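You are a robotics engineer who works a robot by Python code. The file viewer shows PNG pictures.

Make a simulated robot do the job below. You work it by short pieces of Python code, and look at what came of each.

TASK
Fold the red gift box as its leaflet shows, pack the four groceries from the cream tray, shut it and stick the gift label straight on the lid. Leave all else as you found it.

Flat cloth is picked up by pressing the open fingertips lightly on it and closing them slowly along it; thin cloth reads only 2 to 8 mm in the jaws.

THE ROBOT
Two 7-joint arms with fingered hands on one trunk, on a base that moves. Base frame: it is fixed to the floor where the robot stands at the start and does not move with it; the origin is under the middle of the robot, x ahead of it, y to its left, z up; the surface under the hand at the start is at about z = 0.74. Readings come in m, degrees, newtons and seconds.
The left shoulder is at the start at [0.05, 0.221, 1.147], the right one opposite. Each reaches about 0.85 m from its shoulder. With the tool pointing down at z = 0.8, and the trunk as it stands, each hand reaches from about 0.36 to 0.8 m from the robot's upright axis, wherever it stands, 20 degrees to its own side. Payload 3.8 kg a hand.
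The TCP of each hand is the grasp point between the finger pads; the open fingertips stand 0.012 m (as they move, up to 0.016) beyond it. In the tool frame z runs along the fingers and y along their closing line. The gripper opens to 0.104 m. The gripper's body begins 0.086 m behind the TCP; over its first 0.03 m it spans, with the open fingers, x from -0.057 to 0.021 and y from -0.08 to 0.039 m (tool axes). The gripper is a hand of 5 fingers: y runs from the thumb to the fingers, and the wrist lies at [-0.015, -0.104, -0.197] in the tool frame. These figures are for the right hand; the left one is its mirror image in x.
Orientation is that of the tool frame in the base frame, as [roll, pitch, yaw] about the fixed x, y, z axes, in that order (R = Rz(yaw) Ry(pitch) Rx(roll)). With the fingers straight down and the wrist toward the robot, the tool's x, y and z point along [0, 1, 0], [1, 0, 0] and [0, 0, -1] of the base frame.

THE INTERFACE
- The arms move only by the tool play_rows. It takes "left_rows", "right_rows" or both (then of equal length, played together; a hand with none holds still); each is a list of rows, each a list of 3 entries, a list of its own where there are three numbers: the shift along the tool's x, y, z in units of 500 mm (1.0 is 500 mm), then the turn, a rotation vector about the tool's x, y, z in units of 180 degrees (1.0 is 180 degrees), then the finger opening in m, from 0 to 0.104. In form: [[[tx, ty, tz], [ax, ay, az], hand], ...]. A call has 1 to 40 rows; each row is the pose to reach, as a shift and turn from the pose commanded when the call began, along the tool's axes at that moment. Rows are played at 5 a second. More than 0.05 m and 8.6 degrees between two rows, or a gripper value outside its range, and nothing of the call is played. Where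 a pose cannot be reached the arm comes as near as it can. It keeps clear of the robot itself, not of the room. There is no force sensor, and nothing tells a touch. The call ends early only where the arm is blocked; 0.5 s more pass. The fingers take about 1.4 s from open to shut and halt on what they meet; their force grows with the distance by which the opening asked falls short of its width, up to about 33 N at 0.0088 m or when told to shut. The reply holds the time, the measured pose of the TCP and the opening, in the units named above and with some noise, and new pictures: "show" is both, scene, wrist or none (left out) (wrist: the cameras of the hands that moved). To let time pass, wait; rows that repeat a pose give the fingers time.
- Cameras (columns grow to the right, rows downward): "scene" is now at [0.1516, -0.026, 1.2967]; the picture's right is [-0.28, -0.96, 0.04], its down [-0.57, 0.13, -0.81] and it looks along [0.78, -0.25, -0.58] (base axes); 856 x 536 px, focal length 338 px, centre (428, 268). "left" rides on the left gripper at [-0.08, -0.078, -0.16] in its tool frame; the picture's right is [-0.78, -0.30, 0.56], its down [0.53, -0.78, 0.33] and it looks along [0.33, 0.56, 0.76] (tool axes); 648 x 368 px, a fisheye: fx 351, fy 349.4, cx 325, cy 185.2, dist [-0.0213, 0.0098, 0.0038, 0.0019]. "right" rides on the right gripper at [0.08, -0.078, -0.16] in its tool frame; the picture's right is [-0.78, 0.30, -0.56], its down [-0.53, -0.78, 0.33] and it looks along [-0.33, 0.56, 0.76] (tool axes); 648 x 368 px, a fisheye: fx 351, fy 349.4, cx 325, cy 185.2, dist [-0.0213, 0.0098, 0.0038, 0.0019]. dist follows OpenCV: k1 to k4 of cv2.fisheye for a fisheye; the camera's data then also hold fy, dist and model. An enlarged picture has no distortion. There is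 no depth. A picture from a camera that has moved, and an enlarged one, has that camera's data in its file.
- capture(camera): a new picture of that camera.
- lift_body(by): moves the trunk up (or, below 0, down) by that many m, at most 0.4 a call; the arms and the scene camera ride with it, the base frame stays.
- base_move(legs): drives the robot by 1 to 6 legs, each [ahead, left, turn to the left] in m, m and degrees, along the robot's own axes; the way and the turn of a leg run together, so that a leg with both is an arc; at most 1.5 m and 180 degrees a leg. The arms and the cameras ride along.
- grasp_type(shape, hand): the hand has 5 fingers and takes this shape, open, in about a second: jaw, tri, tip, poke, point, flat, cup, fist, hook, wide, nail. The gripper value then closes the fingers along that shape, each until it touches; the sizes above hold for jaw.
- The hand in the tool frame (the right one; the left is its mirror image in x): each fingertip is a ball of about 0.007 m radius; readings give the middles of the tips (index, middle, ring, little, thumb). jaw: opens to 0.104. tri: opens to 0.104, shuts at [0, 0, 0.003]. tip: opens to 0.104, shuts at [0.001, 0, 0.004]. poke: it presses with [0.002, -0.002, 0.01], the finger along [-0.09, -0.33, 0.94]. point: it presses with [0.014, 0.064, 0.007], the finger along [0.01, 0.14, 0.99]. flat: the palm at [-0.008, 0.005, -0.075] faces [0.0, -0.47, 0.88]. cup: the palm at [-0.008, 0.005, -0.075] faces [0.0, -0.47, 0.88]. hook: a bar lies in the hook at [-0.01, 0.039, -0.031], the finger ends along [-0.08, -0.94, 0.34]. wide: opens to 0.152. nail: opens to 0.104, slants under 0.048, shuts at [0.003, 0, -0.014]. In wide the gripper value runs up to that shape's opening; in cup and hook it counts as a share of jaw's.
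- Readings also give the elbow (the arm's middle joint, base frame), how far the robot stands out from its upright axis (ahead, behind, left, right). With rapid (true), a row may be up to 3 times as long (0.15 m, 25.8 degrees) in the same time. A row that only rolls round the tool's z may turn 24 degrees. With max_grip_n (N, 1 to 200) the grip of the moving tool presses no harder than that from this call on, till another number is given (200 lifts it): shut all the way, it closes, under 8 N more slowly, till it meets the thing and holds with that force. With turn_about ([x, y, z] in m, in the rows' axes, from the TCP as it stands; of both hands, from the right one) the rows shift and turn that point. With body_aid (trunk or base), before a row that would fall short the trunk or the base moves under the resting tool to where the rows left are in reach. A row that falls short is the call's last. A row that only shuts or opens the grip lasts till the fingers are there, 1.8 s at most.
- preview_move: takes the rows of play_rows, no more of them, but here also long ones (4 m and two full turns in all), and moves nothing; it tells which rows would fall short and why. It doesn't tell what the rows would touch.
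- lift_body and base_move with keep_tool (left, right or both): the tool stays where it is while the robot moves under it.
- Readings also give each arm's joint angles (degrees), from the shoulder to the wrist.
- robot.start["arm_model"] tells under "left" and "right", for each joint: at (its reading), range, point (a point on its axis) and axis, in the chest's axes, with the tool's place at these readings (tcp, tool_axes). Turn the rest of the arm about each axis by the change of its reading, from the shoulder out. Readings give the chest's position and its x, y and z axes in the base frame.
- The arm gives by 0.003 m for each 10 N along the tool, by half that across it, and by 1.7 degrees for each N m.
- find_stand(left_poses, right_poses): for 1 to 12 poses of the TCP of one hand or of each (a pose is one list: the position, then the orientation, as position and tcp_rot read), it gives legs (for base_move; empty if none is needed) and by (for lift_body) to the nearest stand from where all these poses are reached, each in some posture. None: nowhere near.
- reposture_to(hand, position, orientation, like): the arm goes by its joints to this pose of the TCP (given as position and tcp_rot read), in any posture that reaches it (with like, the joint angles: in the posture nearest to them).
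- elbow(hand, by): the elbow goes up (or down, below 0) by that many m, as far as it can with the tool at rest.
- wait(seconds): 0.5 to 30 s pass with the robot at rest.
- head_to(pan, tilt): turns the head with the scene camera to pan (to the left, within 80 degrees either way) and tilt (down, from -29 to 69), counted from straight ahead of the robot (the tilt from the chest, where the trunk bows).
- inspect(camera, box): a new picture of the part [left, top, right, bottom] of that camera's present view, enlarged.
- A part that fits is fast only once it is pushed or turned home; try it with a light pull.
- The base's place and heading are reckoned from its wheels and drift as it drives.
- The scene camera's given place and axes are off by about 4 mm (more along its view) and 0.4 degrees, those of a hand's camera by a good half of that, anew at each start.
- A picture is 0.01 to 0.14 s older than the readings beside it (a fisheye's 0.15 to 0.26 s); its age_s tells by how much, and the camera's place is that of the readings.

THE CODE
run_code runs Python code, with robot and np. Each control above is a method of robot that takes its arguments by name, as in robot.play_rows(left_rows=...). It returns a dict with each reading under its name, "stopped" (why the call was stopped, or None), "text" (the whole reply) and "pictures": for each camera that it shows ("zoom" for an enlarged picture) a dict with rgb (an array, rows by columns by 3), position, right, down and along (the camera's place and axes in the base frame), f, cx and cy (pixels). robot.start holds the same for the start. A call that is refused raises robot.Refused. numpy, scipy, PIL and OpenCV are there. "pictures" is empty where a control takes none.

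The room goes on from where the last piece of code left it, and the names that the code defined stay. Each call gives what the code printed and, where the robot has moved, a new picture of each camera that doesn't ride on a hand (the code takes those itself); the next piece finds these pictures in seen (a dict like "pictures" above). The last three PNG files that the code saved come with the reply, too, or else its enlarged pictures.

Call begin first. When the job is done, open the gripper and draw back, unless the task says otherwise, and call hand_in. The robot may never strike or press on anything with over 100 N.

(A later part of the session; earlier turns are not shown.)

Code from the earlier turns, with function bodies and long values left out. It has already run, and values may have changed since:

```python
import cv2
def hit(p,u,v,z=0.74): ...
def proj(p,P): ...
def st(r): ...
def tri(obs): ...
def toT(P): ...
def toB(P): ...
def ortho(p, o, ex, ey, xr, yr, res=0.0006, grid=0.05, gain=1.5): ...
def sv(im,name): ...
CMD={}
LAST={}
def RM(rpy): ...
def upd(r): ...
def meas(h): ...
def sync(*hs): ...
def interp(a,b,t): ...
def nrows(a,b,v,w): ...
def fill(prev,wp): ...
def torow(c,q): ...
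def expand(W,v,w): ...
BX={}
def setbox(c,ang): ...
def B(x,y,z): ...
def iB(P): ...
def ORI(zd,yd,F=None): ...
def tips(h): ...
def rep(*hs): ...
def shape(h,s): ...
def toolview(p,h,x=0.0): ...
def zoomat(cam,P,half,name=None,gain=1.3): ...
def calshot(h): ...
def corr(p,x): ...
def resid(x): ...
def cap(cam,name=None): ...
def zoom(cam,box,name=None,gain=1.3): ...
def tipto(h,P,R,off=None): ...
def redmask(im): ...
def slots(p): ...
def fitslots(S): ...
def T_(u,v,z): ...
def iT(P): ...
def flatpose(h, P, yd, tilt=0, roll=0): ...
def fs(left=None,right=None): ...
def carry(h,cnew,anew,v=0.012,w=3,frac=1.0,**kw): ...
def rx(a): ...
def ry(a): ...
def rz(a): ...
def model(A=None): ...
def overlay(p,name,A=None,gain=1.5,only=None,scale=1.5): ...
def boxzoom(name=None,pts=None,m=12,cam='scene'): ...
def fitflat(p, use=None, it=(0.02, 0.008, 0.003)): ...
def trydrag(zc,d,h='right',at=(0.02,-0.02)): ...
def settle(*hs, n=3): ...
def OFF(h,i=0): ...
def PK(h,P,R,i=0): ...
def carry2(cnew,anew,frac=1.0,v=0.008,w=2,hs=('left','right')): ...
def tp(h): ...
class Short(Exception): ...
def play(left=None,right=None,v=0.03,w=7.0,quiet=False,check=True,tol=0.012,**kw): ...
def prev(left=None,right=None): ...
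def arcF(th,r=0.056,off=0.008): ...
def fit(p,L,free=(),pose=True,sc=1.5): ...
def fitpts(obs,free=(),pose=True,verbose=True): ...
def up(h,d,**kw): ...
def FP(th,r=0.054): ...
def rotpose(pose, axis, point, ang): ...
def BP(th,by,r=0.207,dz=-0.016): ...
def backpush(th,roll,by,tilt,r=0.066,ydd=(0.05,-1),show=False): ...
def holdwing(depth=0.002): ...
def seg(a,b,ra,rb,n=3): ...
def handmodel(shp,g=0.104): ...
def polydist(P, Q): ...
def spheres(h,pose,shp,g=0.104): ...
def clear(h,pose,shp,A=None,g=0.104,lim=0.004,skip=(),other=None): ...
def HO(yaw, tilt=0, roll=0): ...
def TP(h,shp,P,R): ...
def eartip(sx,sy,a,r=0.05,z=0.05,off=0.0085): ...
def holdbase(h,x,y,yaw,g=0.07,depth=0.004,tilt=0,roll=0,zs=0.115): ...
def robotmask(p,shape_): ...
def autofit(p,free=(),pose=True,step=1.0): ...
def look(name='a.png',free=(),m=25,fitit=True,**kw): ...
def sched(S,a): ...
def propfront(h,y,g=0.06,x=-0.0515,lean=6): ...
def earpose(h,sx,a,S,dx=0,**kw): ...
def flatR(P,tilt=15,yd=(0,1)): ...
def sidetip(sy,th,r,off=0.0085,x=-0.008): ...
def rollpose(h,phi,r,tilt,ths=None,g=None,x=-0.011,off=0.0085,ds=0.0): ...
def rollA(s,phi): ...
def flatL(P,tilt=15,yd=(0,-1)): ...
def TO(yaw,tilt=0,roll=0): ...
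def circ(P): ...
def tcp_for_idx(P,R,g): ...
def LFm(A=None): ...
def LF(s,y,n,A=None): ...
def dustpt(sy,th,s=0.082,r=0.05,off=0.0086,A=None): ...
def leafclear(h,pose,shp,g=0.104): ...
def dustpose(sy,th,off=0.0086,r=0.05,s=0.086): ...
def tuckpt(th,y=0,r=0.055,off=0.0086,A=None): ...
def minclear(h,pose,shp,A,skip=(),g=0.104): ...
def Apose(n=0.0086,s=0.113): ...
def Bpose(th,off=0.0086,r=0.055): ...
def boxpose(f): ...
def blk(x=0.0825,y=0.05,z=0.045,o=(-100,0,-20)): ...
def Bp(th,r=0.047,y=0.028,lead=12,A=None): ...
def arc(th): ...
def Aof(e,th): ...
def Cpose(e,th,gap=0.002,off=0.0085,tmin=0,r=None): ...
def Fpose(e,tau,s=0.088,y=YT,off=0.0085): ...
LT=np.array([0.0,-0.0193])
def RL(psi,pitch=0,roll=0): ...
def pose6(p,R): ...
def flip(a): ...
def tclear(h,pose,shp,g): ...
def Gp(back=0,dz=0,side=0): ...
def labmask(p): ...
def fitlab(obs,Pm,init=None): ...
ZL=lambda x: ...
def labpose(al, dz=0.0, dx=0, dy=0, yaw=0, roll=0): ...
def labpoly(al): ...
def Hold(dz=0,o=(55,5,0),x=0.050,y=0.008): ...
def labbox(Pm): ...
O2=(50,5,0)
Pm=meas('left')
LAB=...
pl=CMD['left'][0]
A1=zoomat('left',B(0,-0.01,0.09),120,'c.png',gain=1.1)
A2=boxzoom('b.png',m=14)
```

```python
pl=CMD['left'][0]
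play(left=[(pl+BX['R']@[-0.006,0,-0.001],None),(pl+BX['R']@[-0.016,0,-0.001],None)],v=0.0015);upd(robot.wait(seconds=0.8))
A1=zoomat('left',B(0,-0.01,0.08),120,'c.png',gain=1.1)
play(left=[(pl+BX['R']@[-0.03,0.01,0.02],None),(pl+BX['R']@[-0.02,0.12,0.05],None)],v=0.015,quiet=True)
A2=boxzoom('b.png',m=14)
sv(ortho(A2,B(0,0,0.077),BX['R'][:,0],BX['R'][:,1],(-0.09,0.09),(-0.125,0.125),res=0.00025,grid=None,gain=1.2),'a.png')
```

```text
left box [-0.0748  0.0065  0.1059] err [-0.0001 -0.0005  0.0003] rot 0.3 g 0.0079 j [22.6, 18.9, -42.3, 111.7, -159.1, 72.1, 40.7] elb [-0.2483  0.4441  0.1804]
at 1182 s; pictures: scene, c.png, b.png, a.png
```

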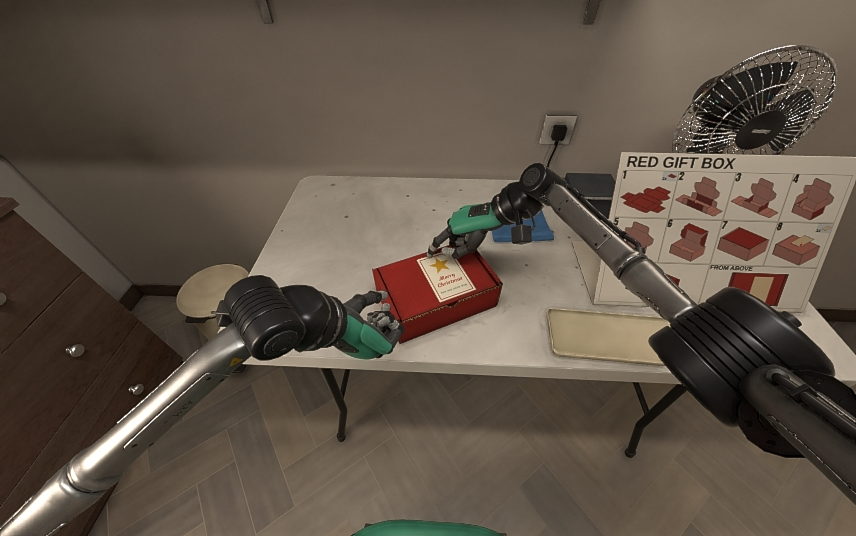

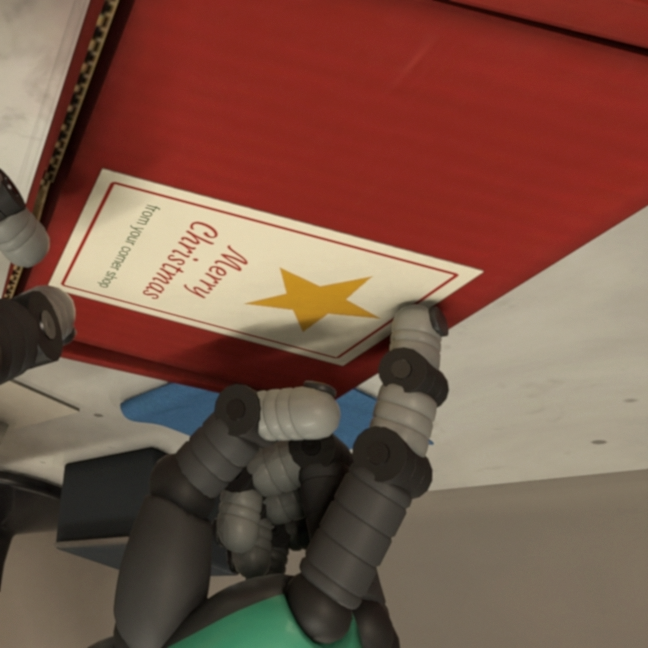

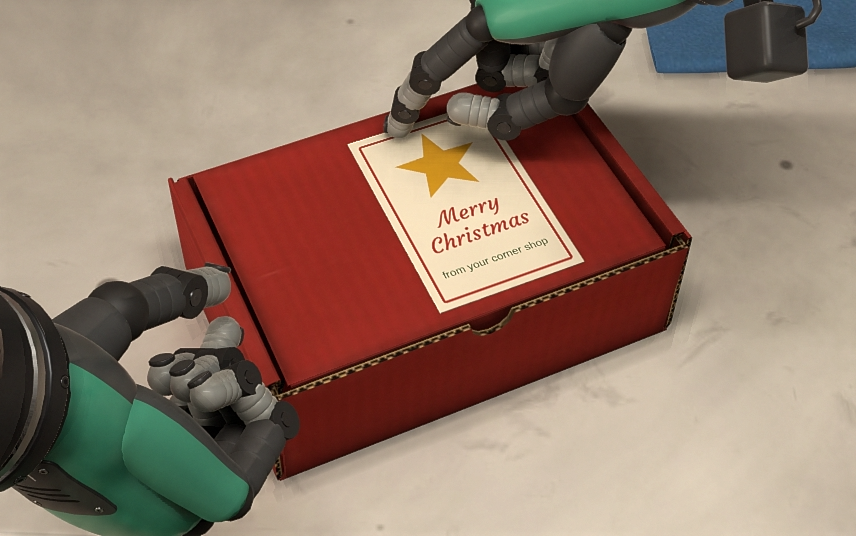

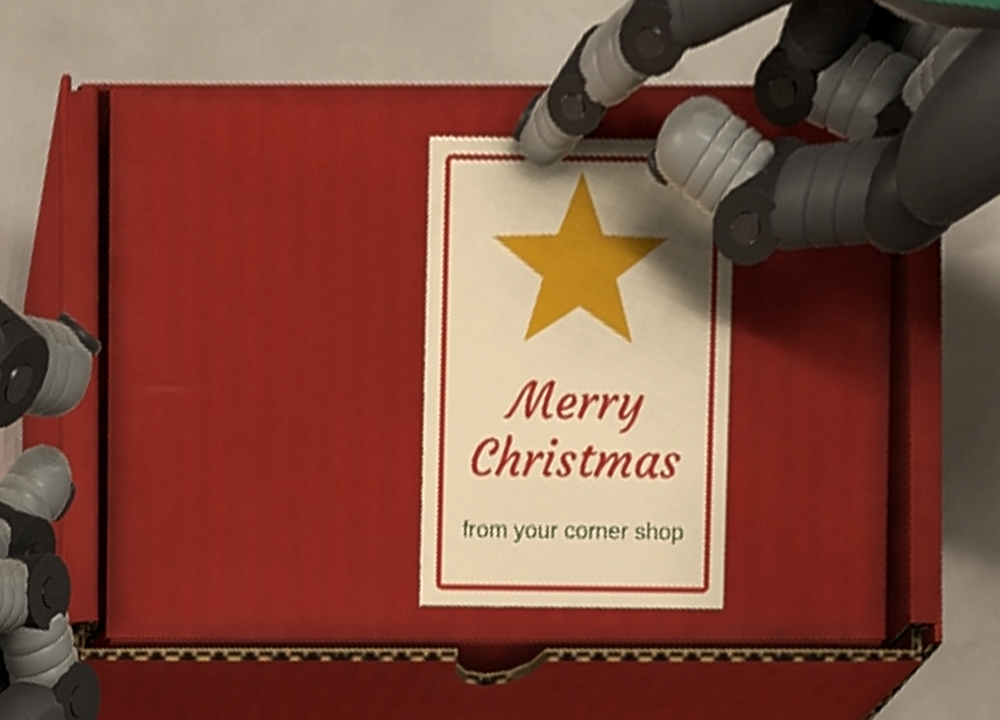

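```python
play(left=[(CMD['left'][0]+BX['R']@[0.03,0.10,0.02],None,0.06)],v=0.02,quiet=True)
O3=(45,-10,0)
def Pr(x,y,dz): return TP('right','point',(LT[0]-0.001+x,LT[1]+y,ZL(x)+0.0073+dz),HO(*O3))
# firm the spot that is already held, then lift
play(right=[(CMD['right'][0]+[0,0,-0.003],None)],v=0.002,quiet=True);upd(robot.wait(seconds=1.0));tp('right')
play(right=[(CMD['right'][0]+[0,0,0.012],None)],v=0.004,quiet=True)
play(right=[Pr(0.02,0,0.015),Pr(0,0,0.008)],v=0.01,w=3,quiet=True);settle('right',n=2)
def press(x,y,d=0.0055,t=1.0):
    play(right=[Pr(x,y,0.007)],v=0.012,quiet=True)
    play(right=[Pr(x,y,0.002),Pr(x,y,-d)],v=0.003,quiet=True);upd(robot.wait(seconds=t))
    print((x,y),'tip',iB(tips('right')[0]).round(4),'arm give %.1f mm'%(1000*(meas('right')[0]-CMD['right'][0])[2]),LAST['right_fingertips'][0])
    play(right=[Pr(x,y,0.007)],v=0.005,quiet=True)
press(0,0,t=2)
A2=boxzoom('b.png',m=14)
```

```text
right [[0.0514, -0.0097, 0.0819], [0.0216, -0.0827, 0.1336], [0.0311, -0.0938, 0.1386], [0.0392, -0.1022, 0.142], [0.0265, -0.0329, 0.1064]]
(0, 0) tip [-0.0007 -0.0173  0.0825] arm give 3.1 mm [0.0139, 0.0629, -0.0002]
at 1194 s; pictures: scene, b.png
```

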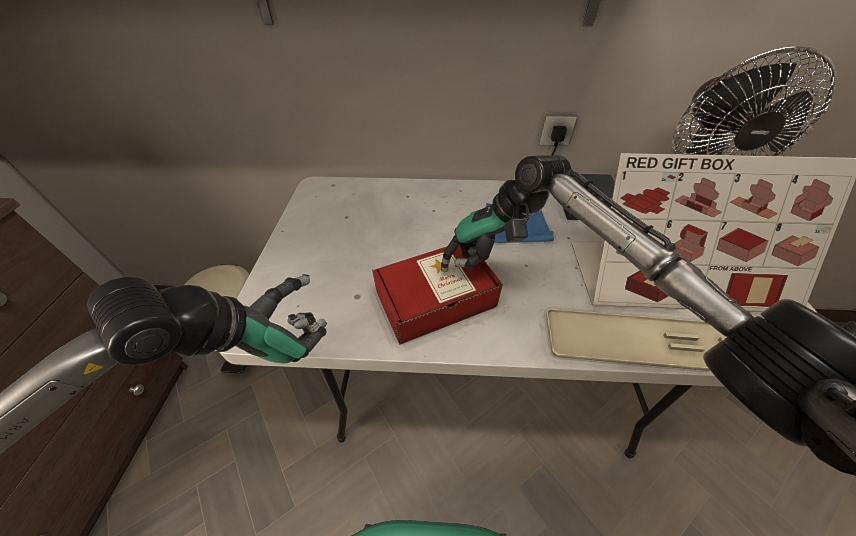

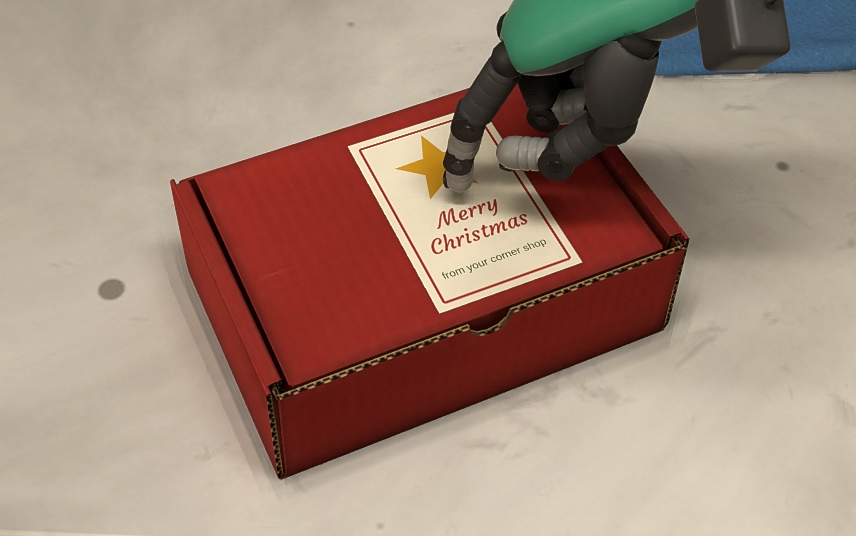

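```python
for x,y in[(0.023,0),(0.046,0),(0.046,0.026),(0.023,0.026),(0,0.026),(-0.023,0.027),(-0.046,0.028),(-0.046,0),(-0.023,0),(-0.046,-0.027),(-0.023,-0.027),(0,-0.028),(0.023,-0.028),(0.046,-0.029)]:
    press(x,y)
play(right=[Pr(0,-0.03,0.06)],v=0.015,quiet=True)
play(right=[(T_(0.06,-0.66,0.2),TO(50,0))],quiet=True)
A2=boxzoom('b.png',m=14);autofit(A2,())
sv(ortho(A2,B(0,0,0.0765),BX['R'][:,0],BX['R'][:,1],(-0.09,0.09),(-0.125,0.125),res=0.00025,grid=None,gain=1.2),'a.png')
```

```text
(0.023, 0) tip [ 0.0228 -0.0182  0.0825] arm give 2.5 mm [0.0139, 0.0629, -0.0002]
(0.046, 0) tip [ 0.0448 -0.0191  0.0847] arm give 4.1 mm [0.0129, 0.063, -0.0003]
(0.046, 0.026) tip [0.0452 0.0063 0.0836] arm give 2.1 mm [0.0129, 0.062, -0.0007]
(0.023, 0.026) tip [0.0214 0.007  0.0822] arm give 2.1 mm [0.0138, 0.062, 0.0]
(0, 0.026) tip [-0.0001  0.0078  0.0813] arm give 2.3 mm [0.0136, 0.0639, 0.0001]
(-0.023, 0.027) tip [-0.0239  0.0107  0.0794] arm give 1.1 mm [0.0136, 0.0639, 0.0001]
(-0.046, 0.028) tip [-0.0475  0.0086  0.0806] arm give 2.3 mm [0.0138, 0.0624, -0.0001]
(-0.046, 0) tip [-0.0478 -0.0183  0.0817] arm give 3.2 mm [0.0139, 0.0623, -0.0005]
(-0.023, 0) tip [-0.0238 -0.0174  0.081 ] arm give 2.3 mm [0.0144, 0.0632, -0.0001]
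(-0.046, -0.027) tip [-0.0477 -0.0449  0.0804] arm give 2.2 mm [0.0136, 0.0632, -0.0003]
(-0.023, -0.027) tip [-0.0241 -0.0443  0.0814] arm give 2.5 mm [0.0136, 0.0632, -0.0003]
(0, -0.028) tip [-0.0018 -0.0459  0.082 ] arm give 3.6 mm [0.0141, 0.0631, 0.0007]
(0.023, -0.028) tip [ 0.0215 -0.0461  0.0828] arm give 2.5 mm [0.0144, 0.0622, -0.0005]
(0.046, -0.029) tip [ 0.0443 -0.0483  0.0829] arm give 2.5 mm [0.0138, 0.0624, 0.0002]
shift [-0.0002  0.0002] dyaw 0.0 box [ 0.1463 -0.4255] yaw 27.2 {}
at 1256 s; pictures: scene, b.png, a.png
```

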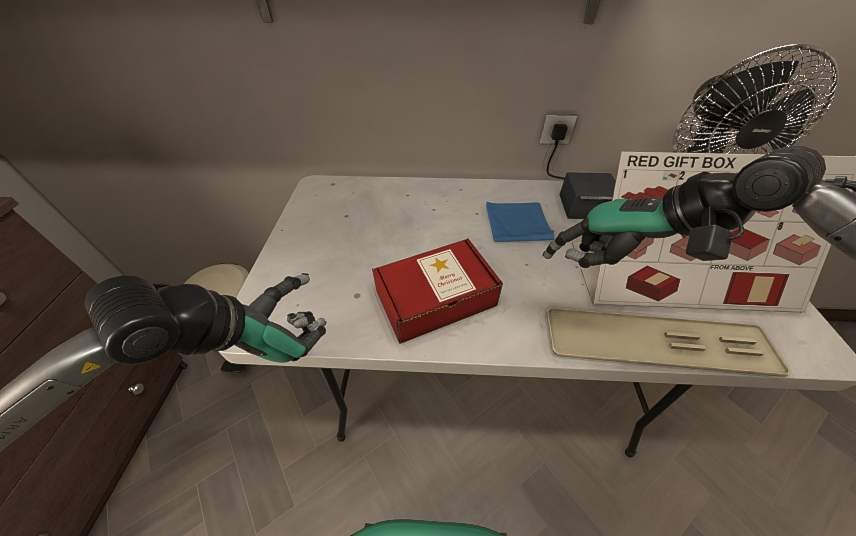

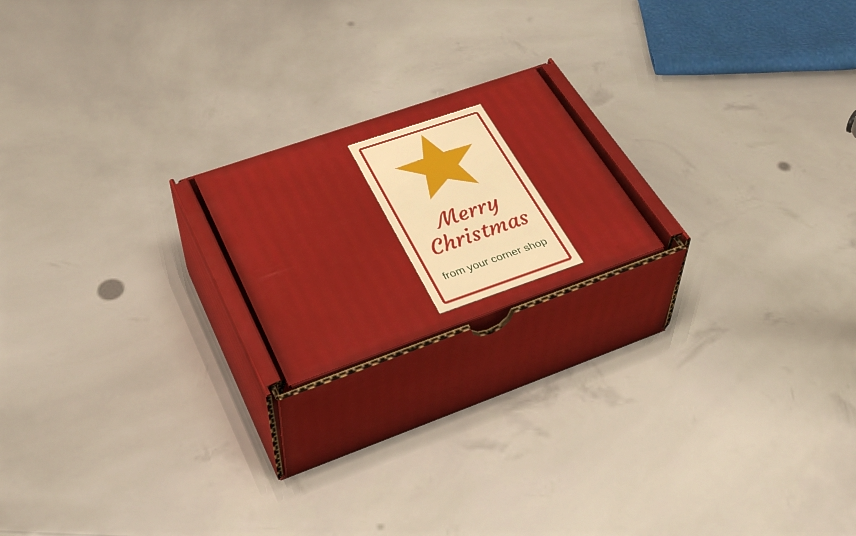

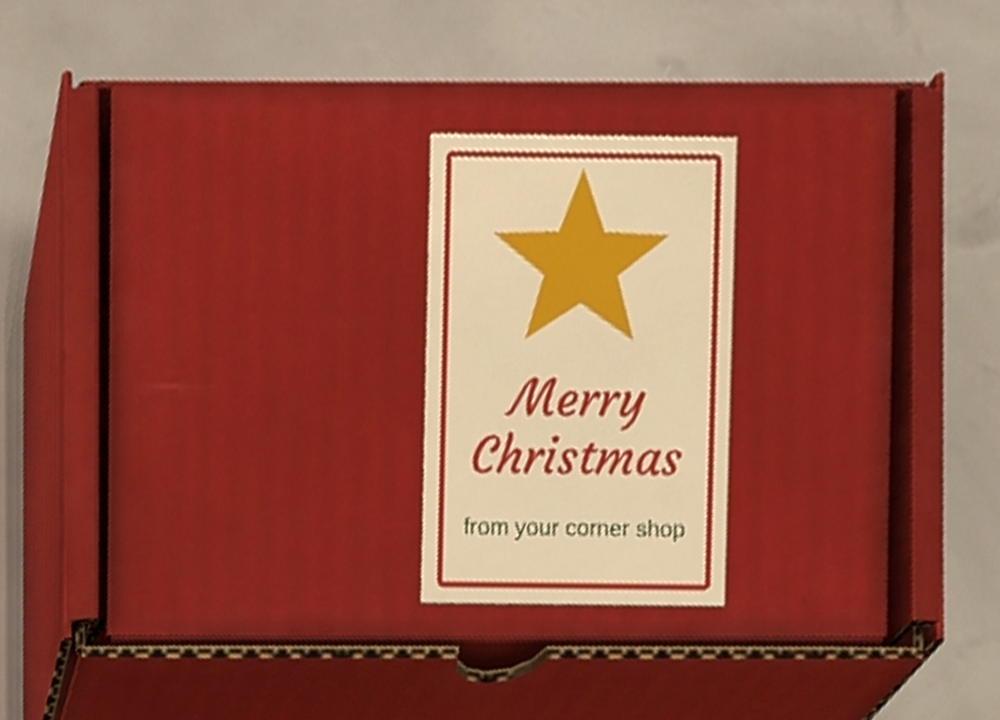

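```python
def labmeas(p):
    im=ortho(p,B(0,0,0.0765),BX['R'][:,0],BX['R'][:,1],(-0.09,0.09),(-0.125,0.125),res=0.00025,grid=None,gain=1.0).astype(int)
    sub=im[110:625,380:780];m=(sub[...,1]>110).astype(np.uint8)
    cs,_=cv2.findContours(m,cv2.RETR_EXTERNAL,cv2.CHAIN_APPROX_NONE);c=max(cs,key=cv2.contourArea);(cx,cy),(w,h),a=cv2.minAreaRect(c)
    col=im[40:130,250:350,1].mean(1);back=40+np.argmin(np.diff(col))
    return 'centre bx %.4f by %.4f size %.4f %.4f ang %.2f; far edge to lid back %.4f'%(0.09-(cy+110)*0.00025,0.125-(cx+380)*0.00025,w*0.00025,h*0.00025,a,(cy+110-max(w,h)/2-back)*0.00025)
print(labmeas(A2))
play(right=[Pr(-0.01,-0.03,0.06),Pr(-0.01,0,0.01)],v=0.025,quiet=True);settle('right',n=2)
play(right=[Pr(-0.01,0,0.002),Pr(-0.01,0,-0.002)],v=0.002,quiet=True);upd(robot.wait(seconds=0.5));tp('right');rep('right')
play(right=[Pr(-0.003,0,-0.002)],v=0.001,quiet=True);upd(robot.wait(seconds=0.5));tp('right')
play(right=[Pr(-0.003,0,0.012)],v=0.004,quiet=True)
play(right=[Pr(0,-0.03,0.06),(T_(0.06,-0.66,0.2),TO(50,0))],v=0.025,quiet=True)
A2=boxzoom('b.png',m=14);print(labmeas(A2));autofit(A2,());print(labmeas(A2))
sv(ortho(A2,B(0,0,0.0765),BX['R'][:,0],BX['R'][:,1],(-0.09,0.09),(-0.125,0.125),res=0.00025,grid=None,gain=1.2),'a.png')
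```

```text
centre bx -0.0023 by -0.0195 size 0.0766 0.1180 ang 1.20; far edge to lid back 0.0130
right [[-0.0125, -0.0177, 0.0839], [-0.0372, -0.0767, 0.1528], [-0.0277, -0.0876, 0.1584], [-0.0197, -0.096, 0.162], [-0.034, -0.0336, 0.1158]]
right box [-0.0465 -0.0711  0.0943] err [-0.0016  0.0019  0.0015] rot 0.1 g 0.0 j [59.4, 23.3, -54.4, 72.5, 68.7, -73.7, -37.1] elb [-0.4142 -0.1635  0.2918]
right [[-0.0056, -0.0188, 0.0855], [-0.0303, -0.0778, 0.1544], [-0.0209, -0.0887, 0.16], [-0.0129, -0.0971, 0.1636], [-0.0272, -0.0346, 0.1174]]
centre bx -0.0024 by -0.0194 size 0.0767 0.1180 ang 1.24; far edge to lid back 0.0134
shift [ 0.0002 -0.    ] dyaw 0.1 box [ 0.1465 -0.4255] yaw 27.3 {}
centre bx -0.0026 by -0.0194 size 0.0767 0.1180 ang 1.35; far edge to lid back 0.0136
at 1268 s; pictures: scene, b.png, a.png
```

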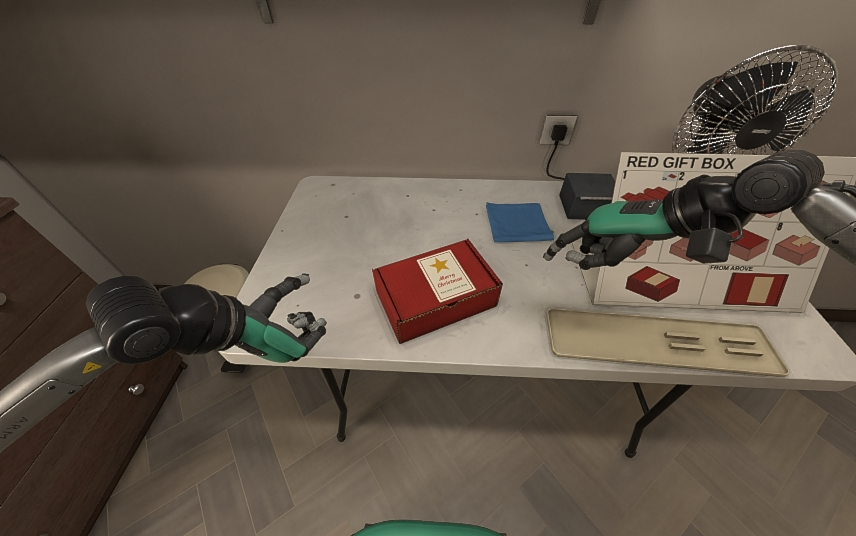

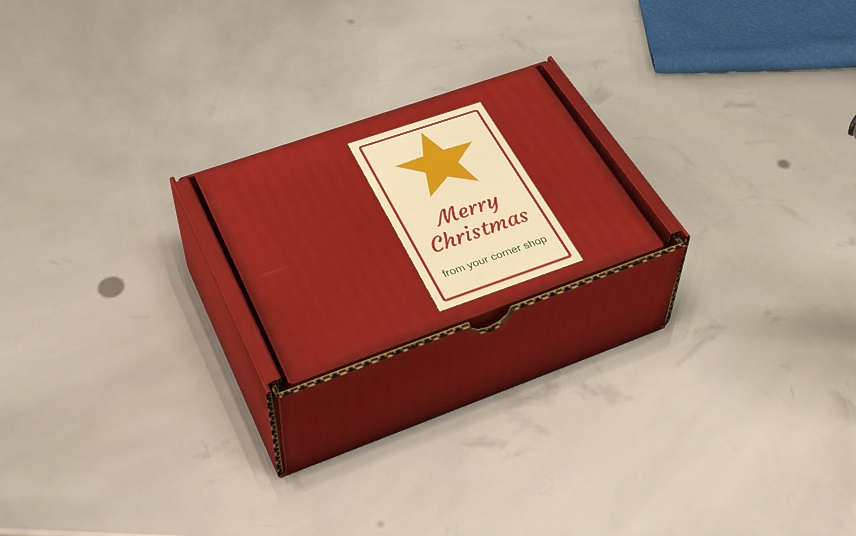

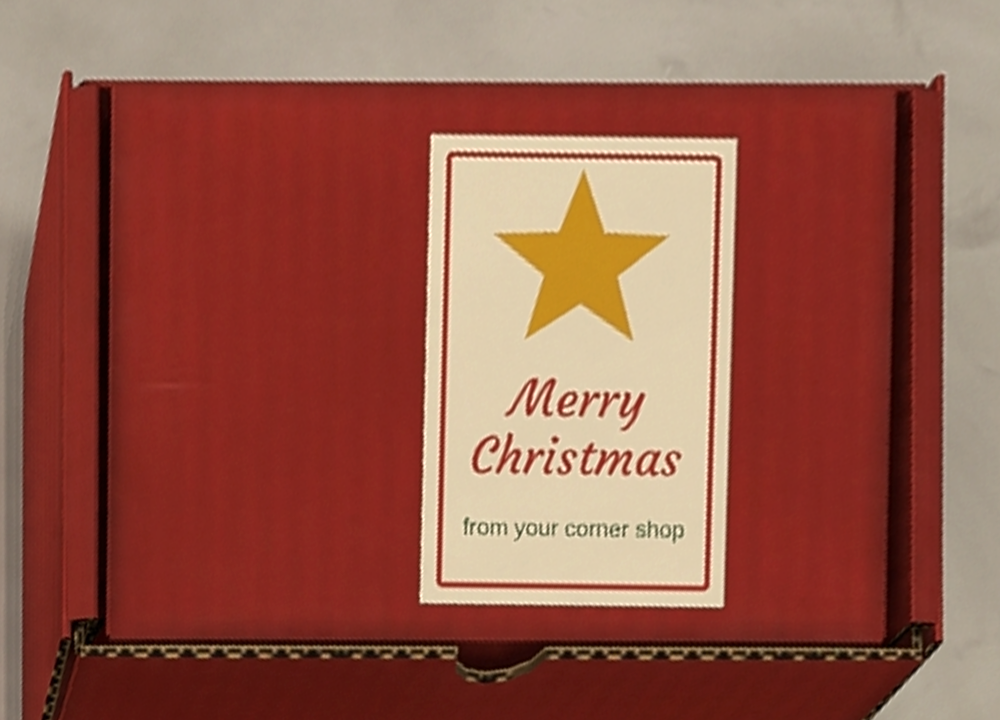

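```python
play(right=[Pr(-0.01,-0.03,0.06),Pr(-0.01,0,0.01)],v=0.025,quiet=True);settle('right',n=2)
play(right=[Pr(-0.01,0,0.002),Pr(-0.01,0,-0.005)],v=0.002,quiet=True);settle_=[upd(robot.wait(seconds=0.5)) for i in range(1)];tp('right');rep('right')
play(right=[Pr(-0.003,0,-0.005)],v=0.001,quiet=True);upd(robot.wait(seconds=0.5));tp('right');rep('right')
play(right=[Pr(-0.003,0,0.012)],v=0.004,quiet=True)
play(right=[Pr(0,-0.03,0.06),(T_(0.06,-0.66,0.2),TO(50,0))],v=0.025,quiet=True)
A2=boxzoom('b.png',m=14);print(labmeas(A2));autofit(A2,());print(labmeas(A2))
sv(ortho(A2,B(0,0,0.0765),BX['R'][:,0],BX['R'][:,1],(-0.09,0.09),(-0.125,0.125),res=0.00025,grid=None,gain=1.2),'a.png')
```

```text
right [[-0.0108, -0.0184, 0.0822], [-0.0363, -0.0777, 0.1504], [-0.0269, -0.0887, 0.156], [-0.019, -0.0972, 0.1596], [-0.0327, -0.0343, 0.1138]]
right box [-0.0451 -0.0717  0.0919] err [-0.0002  0.0013  0.0021] rot 0.8 g 0.096 j [59.5, 23.3, -54.9, 71.5, 69.5, -72.5, -37.9] elb [-0.4114 -0.1598  0.2892]
right [[-0.0041, -0.0168, 0.0817], [-0.0304, -0.0776, 0.1499], [-0.0209, -0.0885, 0.1554], [-0.0129, -0.097, 0.159], [-0.0269, -0.0343, 0.1131]]
right box [-0.0392 -0.0718  0.0913] err [-0.0013  0.0012  0.0014] rot 0.6 g 0.0 j [60.3, 21.9, -55.0, 69.2, 69.5, -72.6, -38.9] elb [-0.4096 -0.1576  0.2976]
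centre bx -0.0028 by -0.0194 size 0.0767 0.1181 ang 1.34; far edge to lid back 0.0135
shift [-0.      0.0001] dyaw -0.1 box [ 0.1464 -0.4254] yaw 27.2 {}
centre bx -0.0028 by -0.0196 size 0.0768 0.1182 ang 1.29; far edge to lid back 0.0134
at 1280 s; pictures: scene, b.png, a.png
```

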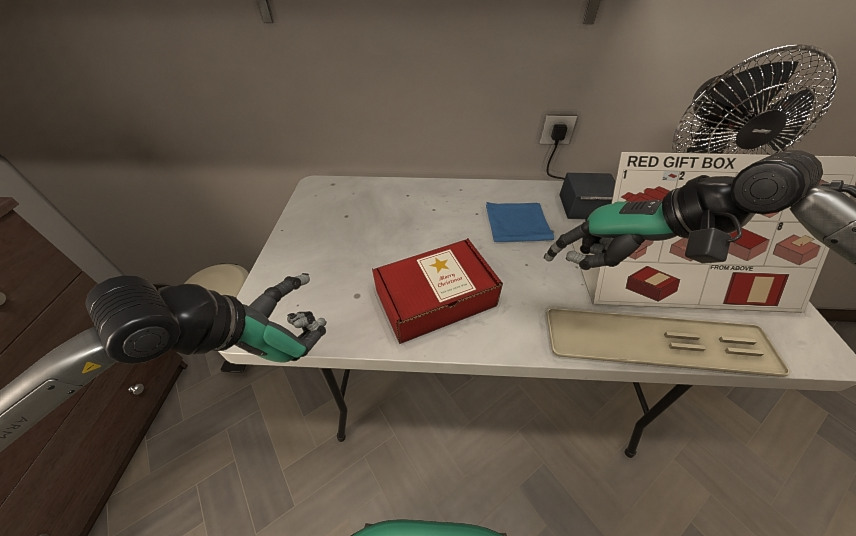

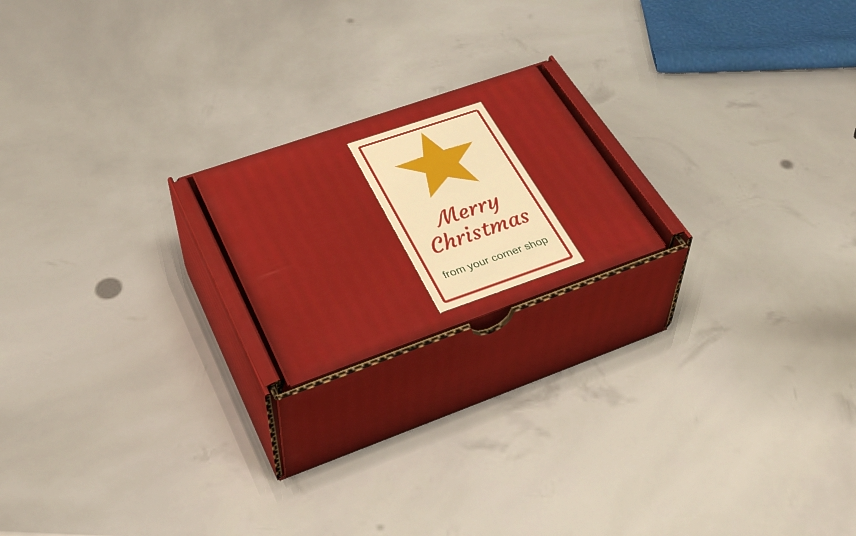

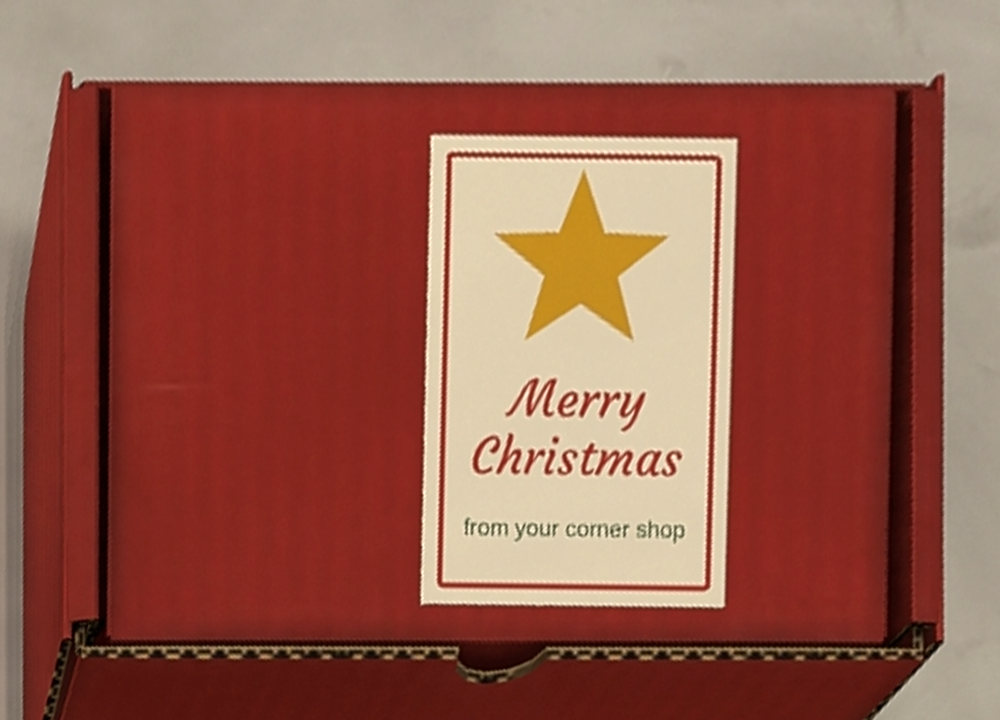

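```python
r = robot.wait(seconds=0.5)
print(r['text'][:2500])
p = robot.capture(camera='scene')
from PIL import Image
Image.fromarray(p['pictures']['scene']['rgb']).save('/tmp/final0.png')
```

```text
clock: 1280.8
left_position: [0.5951, 0.1382, 0.9154]
left_tcp_rot: [-109.3, -19.0, -154.6]
left_grip_width: 0.0583
left_shape: tip
left_fingertips: [[-0.0002, 0.0367, 0.0038], [0.0091, -0.0037, -0.0469], [0.0248, -0.0067, -0.055], [0.0367, -0.0076, -0.0619], [-0.0001, -0.0377, 0.003]]
left_joint angles: [-11.4, 55.7, 0.7, 139.9, -125.6, 64.9, 31.8]
left_elbow: [0.5448, 0.6143, 1.0166]
right_position: [0.3121, -0.1727, 0.9391]
right_tcp_rot: [-179.9, -0.1, 89.6]
right_grip_width: 0.0
right_shape: point
right_fingertips: [[0.0146, 0.0627, 0.0], [-0.0105, -0.0075, -0.0581], [-0.0249, -0.0094, -0.0634], [-0.0365, -0.0103, -0.0669], [0.0178, 0.0311, -0.0273]]
right_joint angles: [41.8, 62.8, -34.5, 111.8, 80.7, -66.2, -15.6]
right_elbow: [-0.0957, -0.0812, 1.0788]
trunk travel left (down, up): [-0.26, 0.196]
robot x, y, heading: [0.1777, 0.3374, -50.4]
stands out: [0.543, 0.377, 0.543, 0.551]
chest position: [0.1755, 0.3356, 1.1871]
chest axes: [[0.6325, -0.7677, -0.1031], [0.7718, 0.6359, -0.0001], [0.0656, -0.0795, 0.9947]]
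head pan, tilt: [3.0, 41.9]
at 1281 s; pictures: scene, final0.png
```

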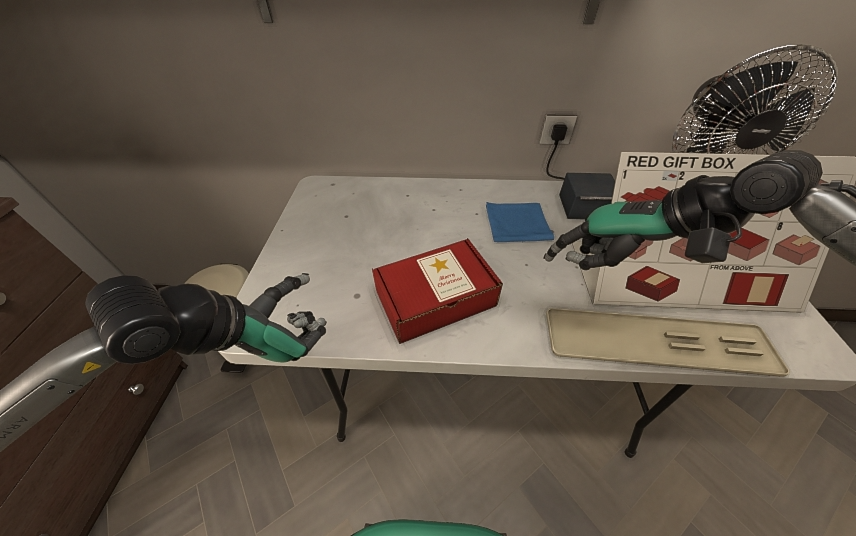

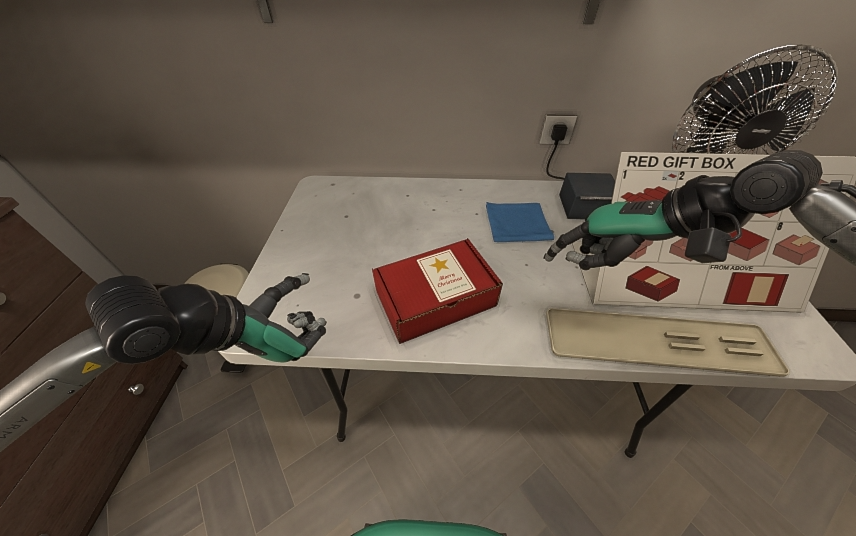

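```python
r = robot.base_move(legs=[[-0.06,0,0]])
print(r['stopped'])
r = robot.grasp_type(shape='jaw', hand='right'); print(r['stopped'])
r = robot.grasp_type(shape='jaw', hand='left'); print(r['stopped'])
r = robot.wait(seconds=3)
print(r['text'][:1500])
p = robot.capture(camera='scene')
Image.fromarray(p['pictures']['scene']['rgb']).save('/tmp/final1.png')
z = robot.inspect(camera='scene', box=[345,200,535,340])
Image.fromarray(z['pictures']['zoom']['rgb']).save('/tmp/final2.png')
```

```text
None
None
None
clock: 1287.2
left_position: [0.5551, 0.1848, 0.9151]
left_tcp_rot: [-109.3, -19.0, -154.5]
left_grip_width: 0.0972
left_shape: jaw
left_fingertips: [[-0.0063, 0.0573, 0.0019], [0.0108, 0.0603, 0.0045], [0.0282, 0.0595, 0.0002], [0.0434, 0.0571, -0.0186], [-0.0003, -0.0594, 0.0027]]
left_joint angles: [-11.4, 55.7, 0.7, 139.9, -125.6, 64.9, 31.8]
left_elbow: [0.5022, 0.662, 1.0176]
right_position: [0.275, -0.1268, 0.939]
right_tcp_rot: [-179.9, 0.0, 89.9]
right_grip_width: 0.1011
right_shape: jaw
right_fingertips: [[0.0064, 0.0587, 0.0023], [-0.0106, 0.059, 0.004], [-0.0284, 0.0587, 0.0019], [-0.0429, 0.0574, -0.0187], [0.0, -0.0585, 0.0018]]
right_joint angles: [41.8, 62.8, -34.5, 111.7, 80.7, -66.2, -15.6]
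right_elbow: [-0.1351, -0.0312, 1.0757]
trunk travel left (down, up): [-0.259, 0.197]
robot x, y, heading: [0.1356, 0.3812, -50.3]
stands out: [0.56, 0.385, 0.543, 0.551]
chest position: [0.1371, 0.3848, 1.1878]
chest axes: [[0.6338, -0.7666, -0.103], [0.7707, 0.6372, 0.0], [0.0656, -0.0794, 0.9947]]
head pan, tilt: [3.0, 41.9]
at 1288 s; pictures: scene, final1.png, final2.png
```

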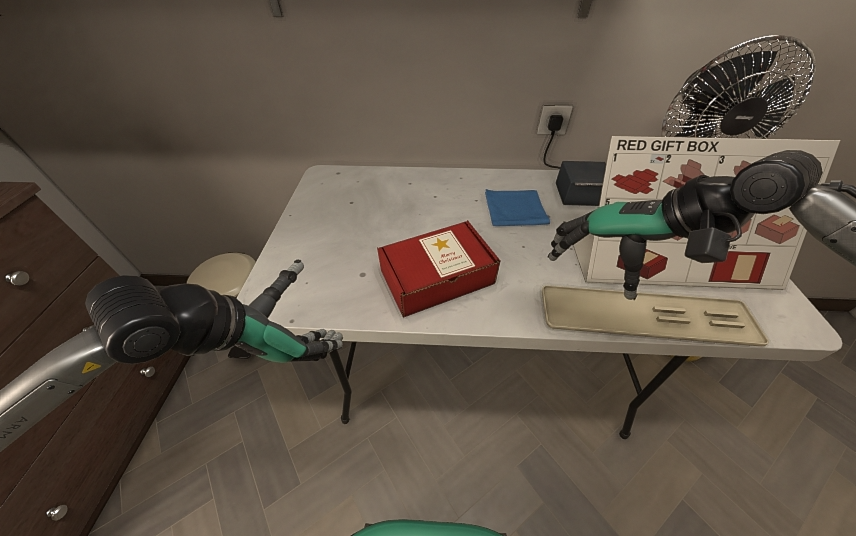

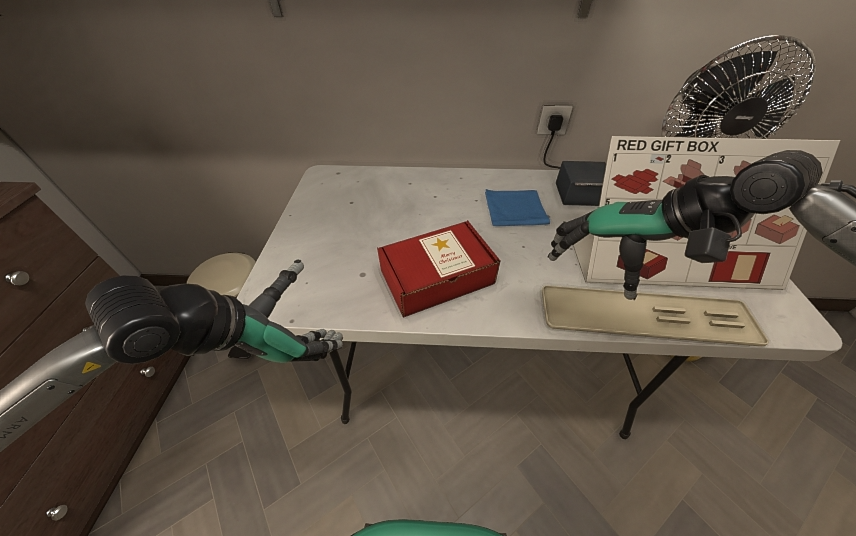

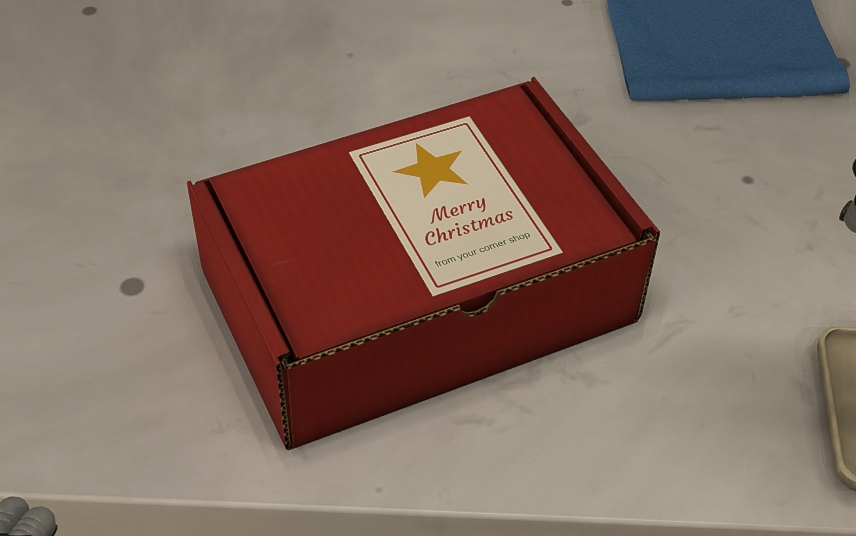

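Request:
hand_in()

```text
Handed in.
```

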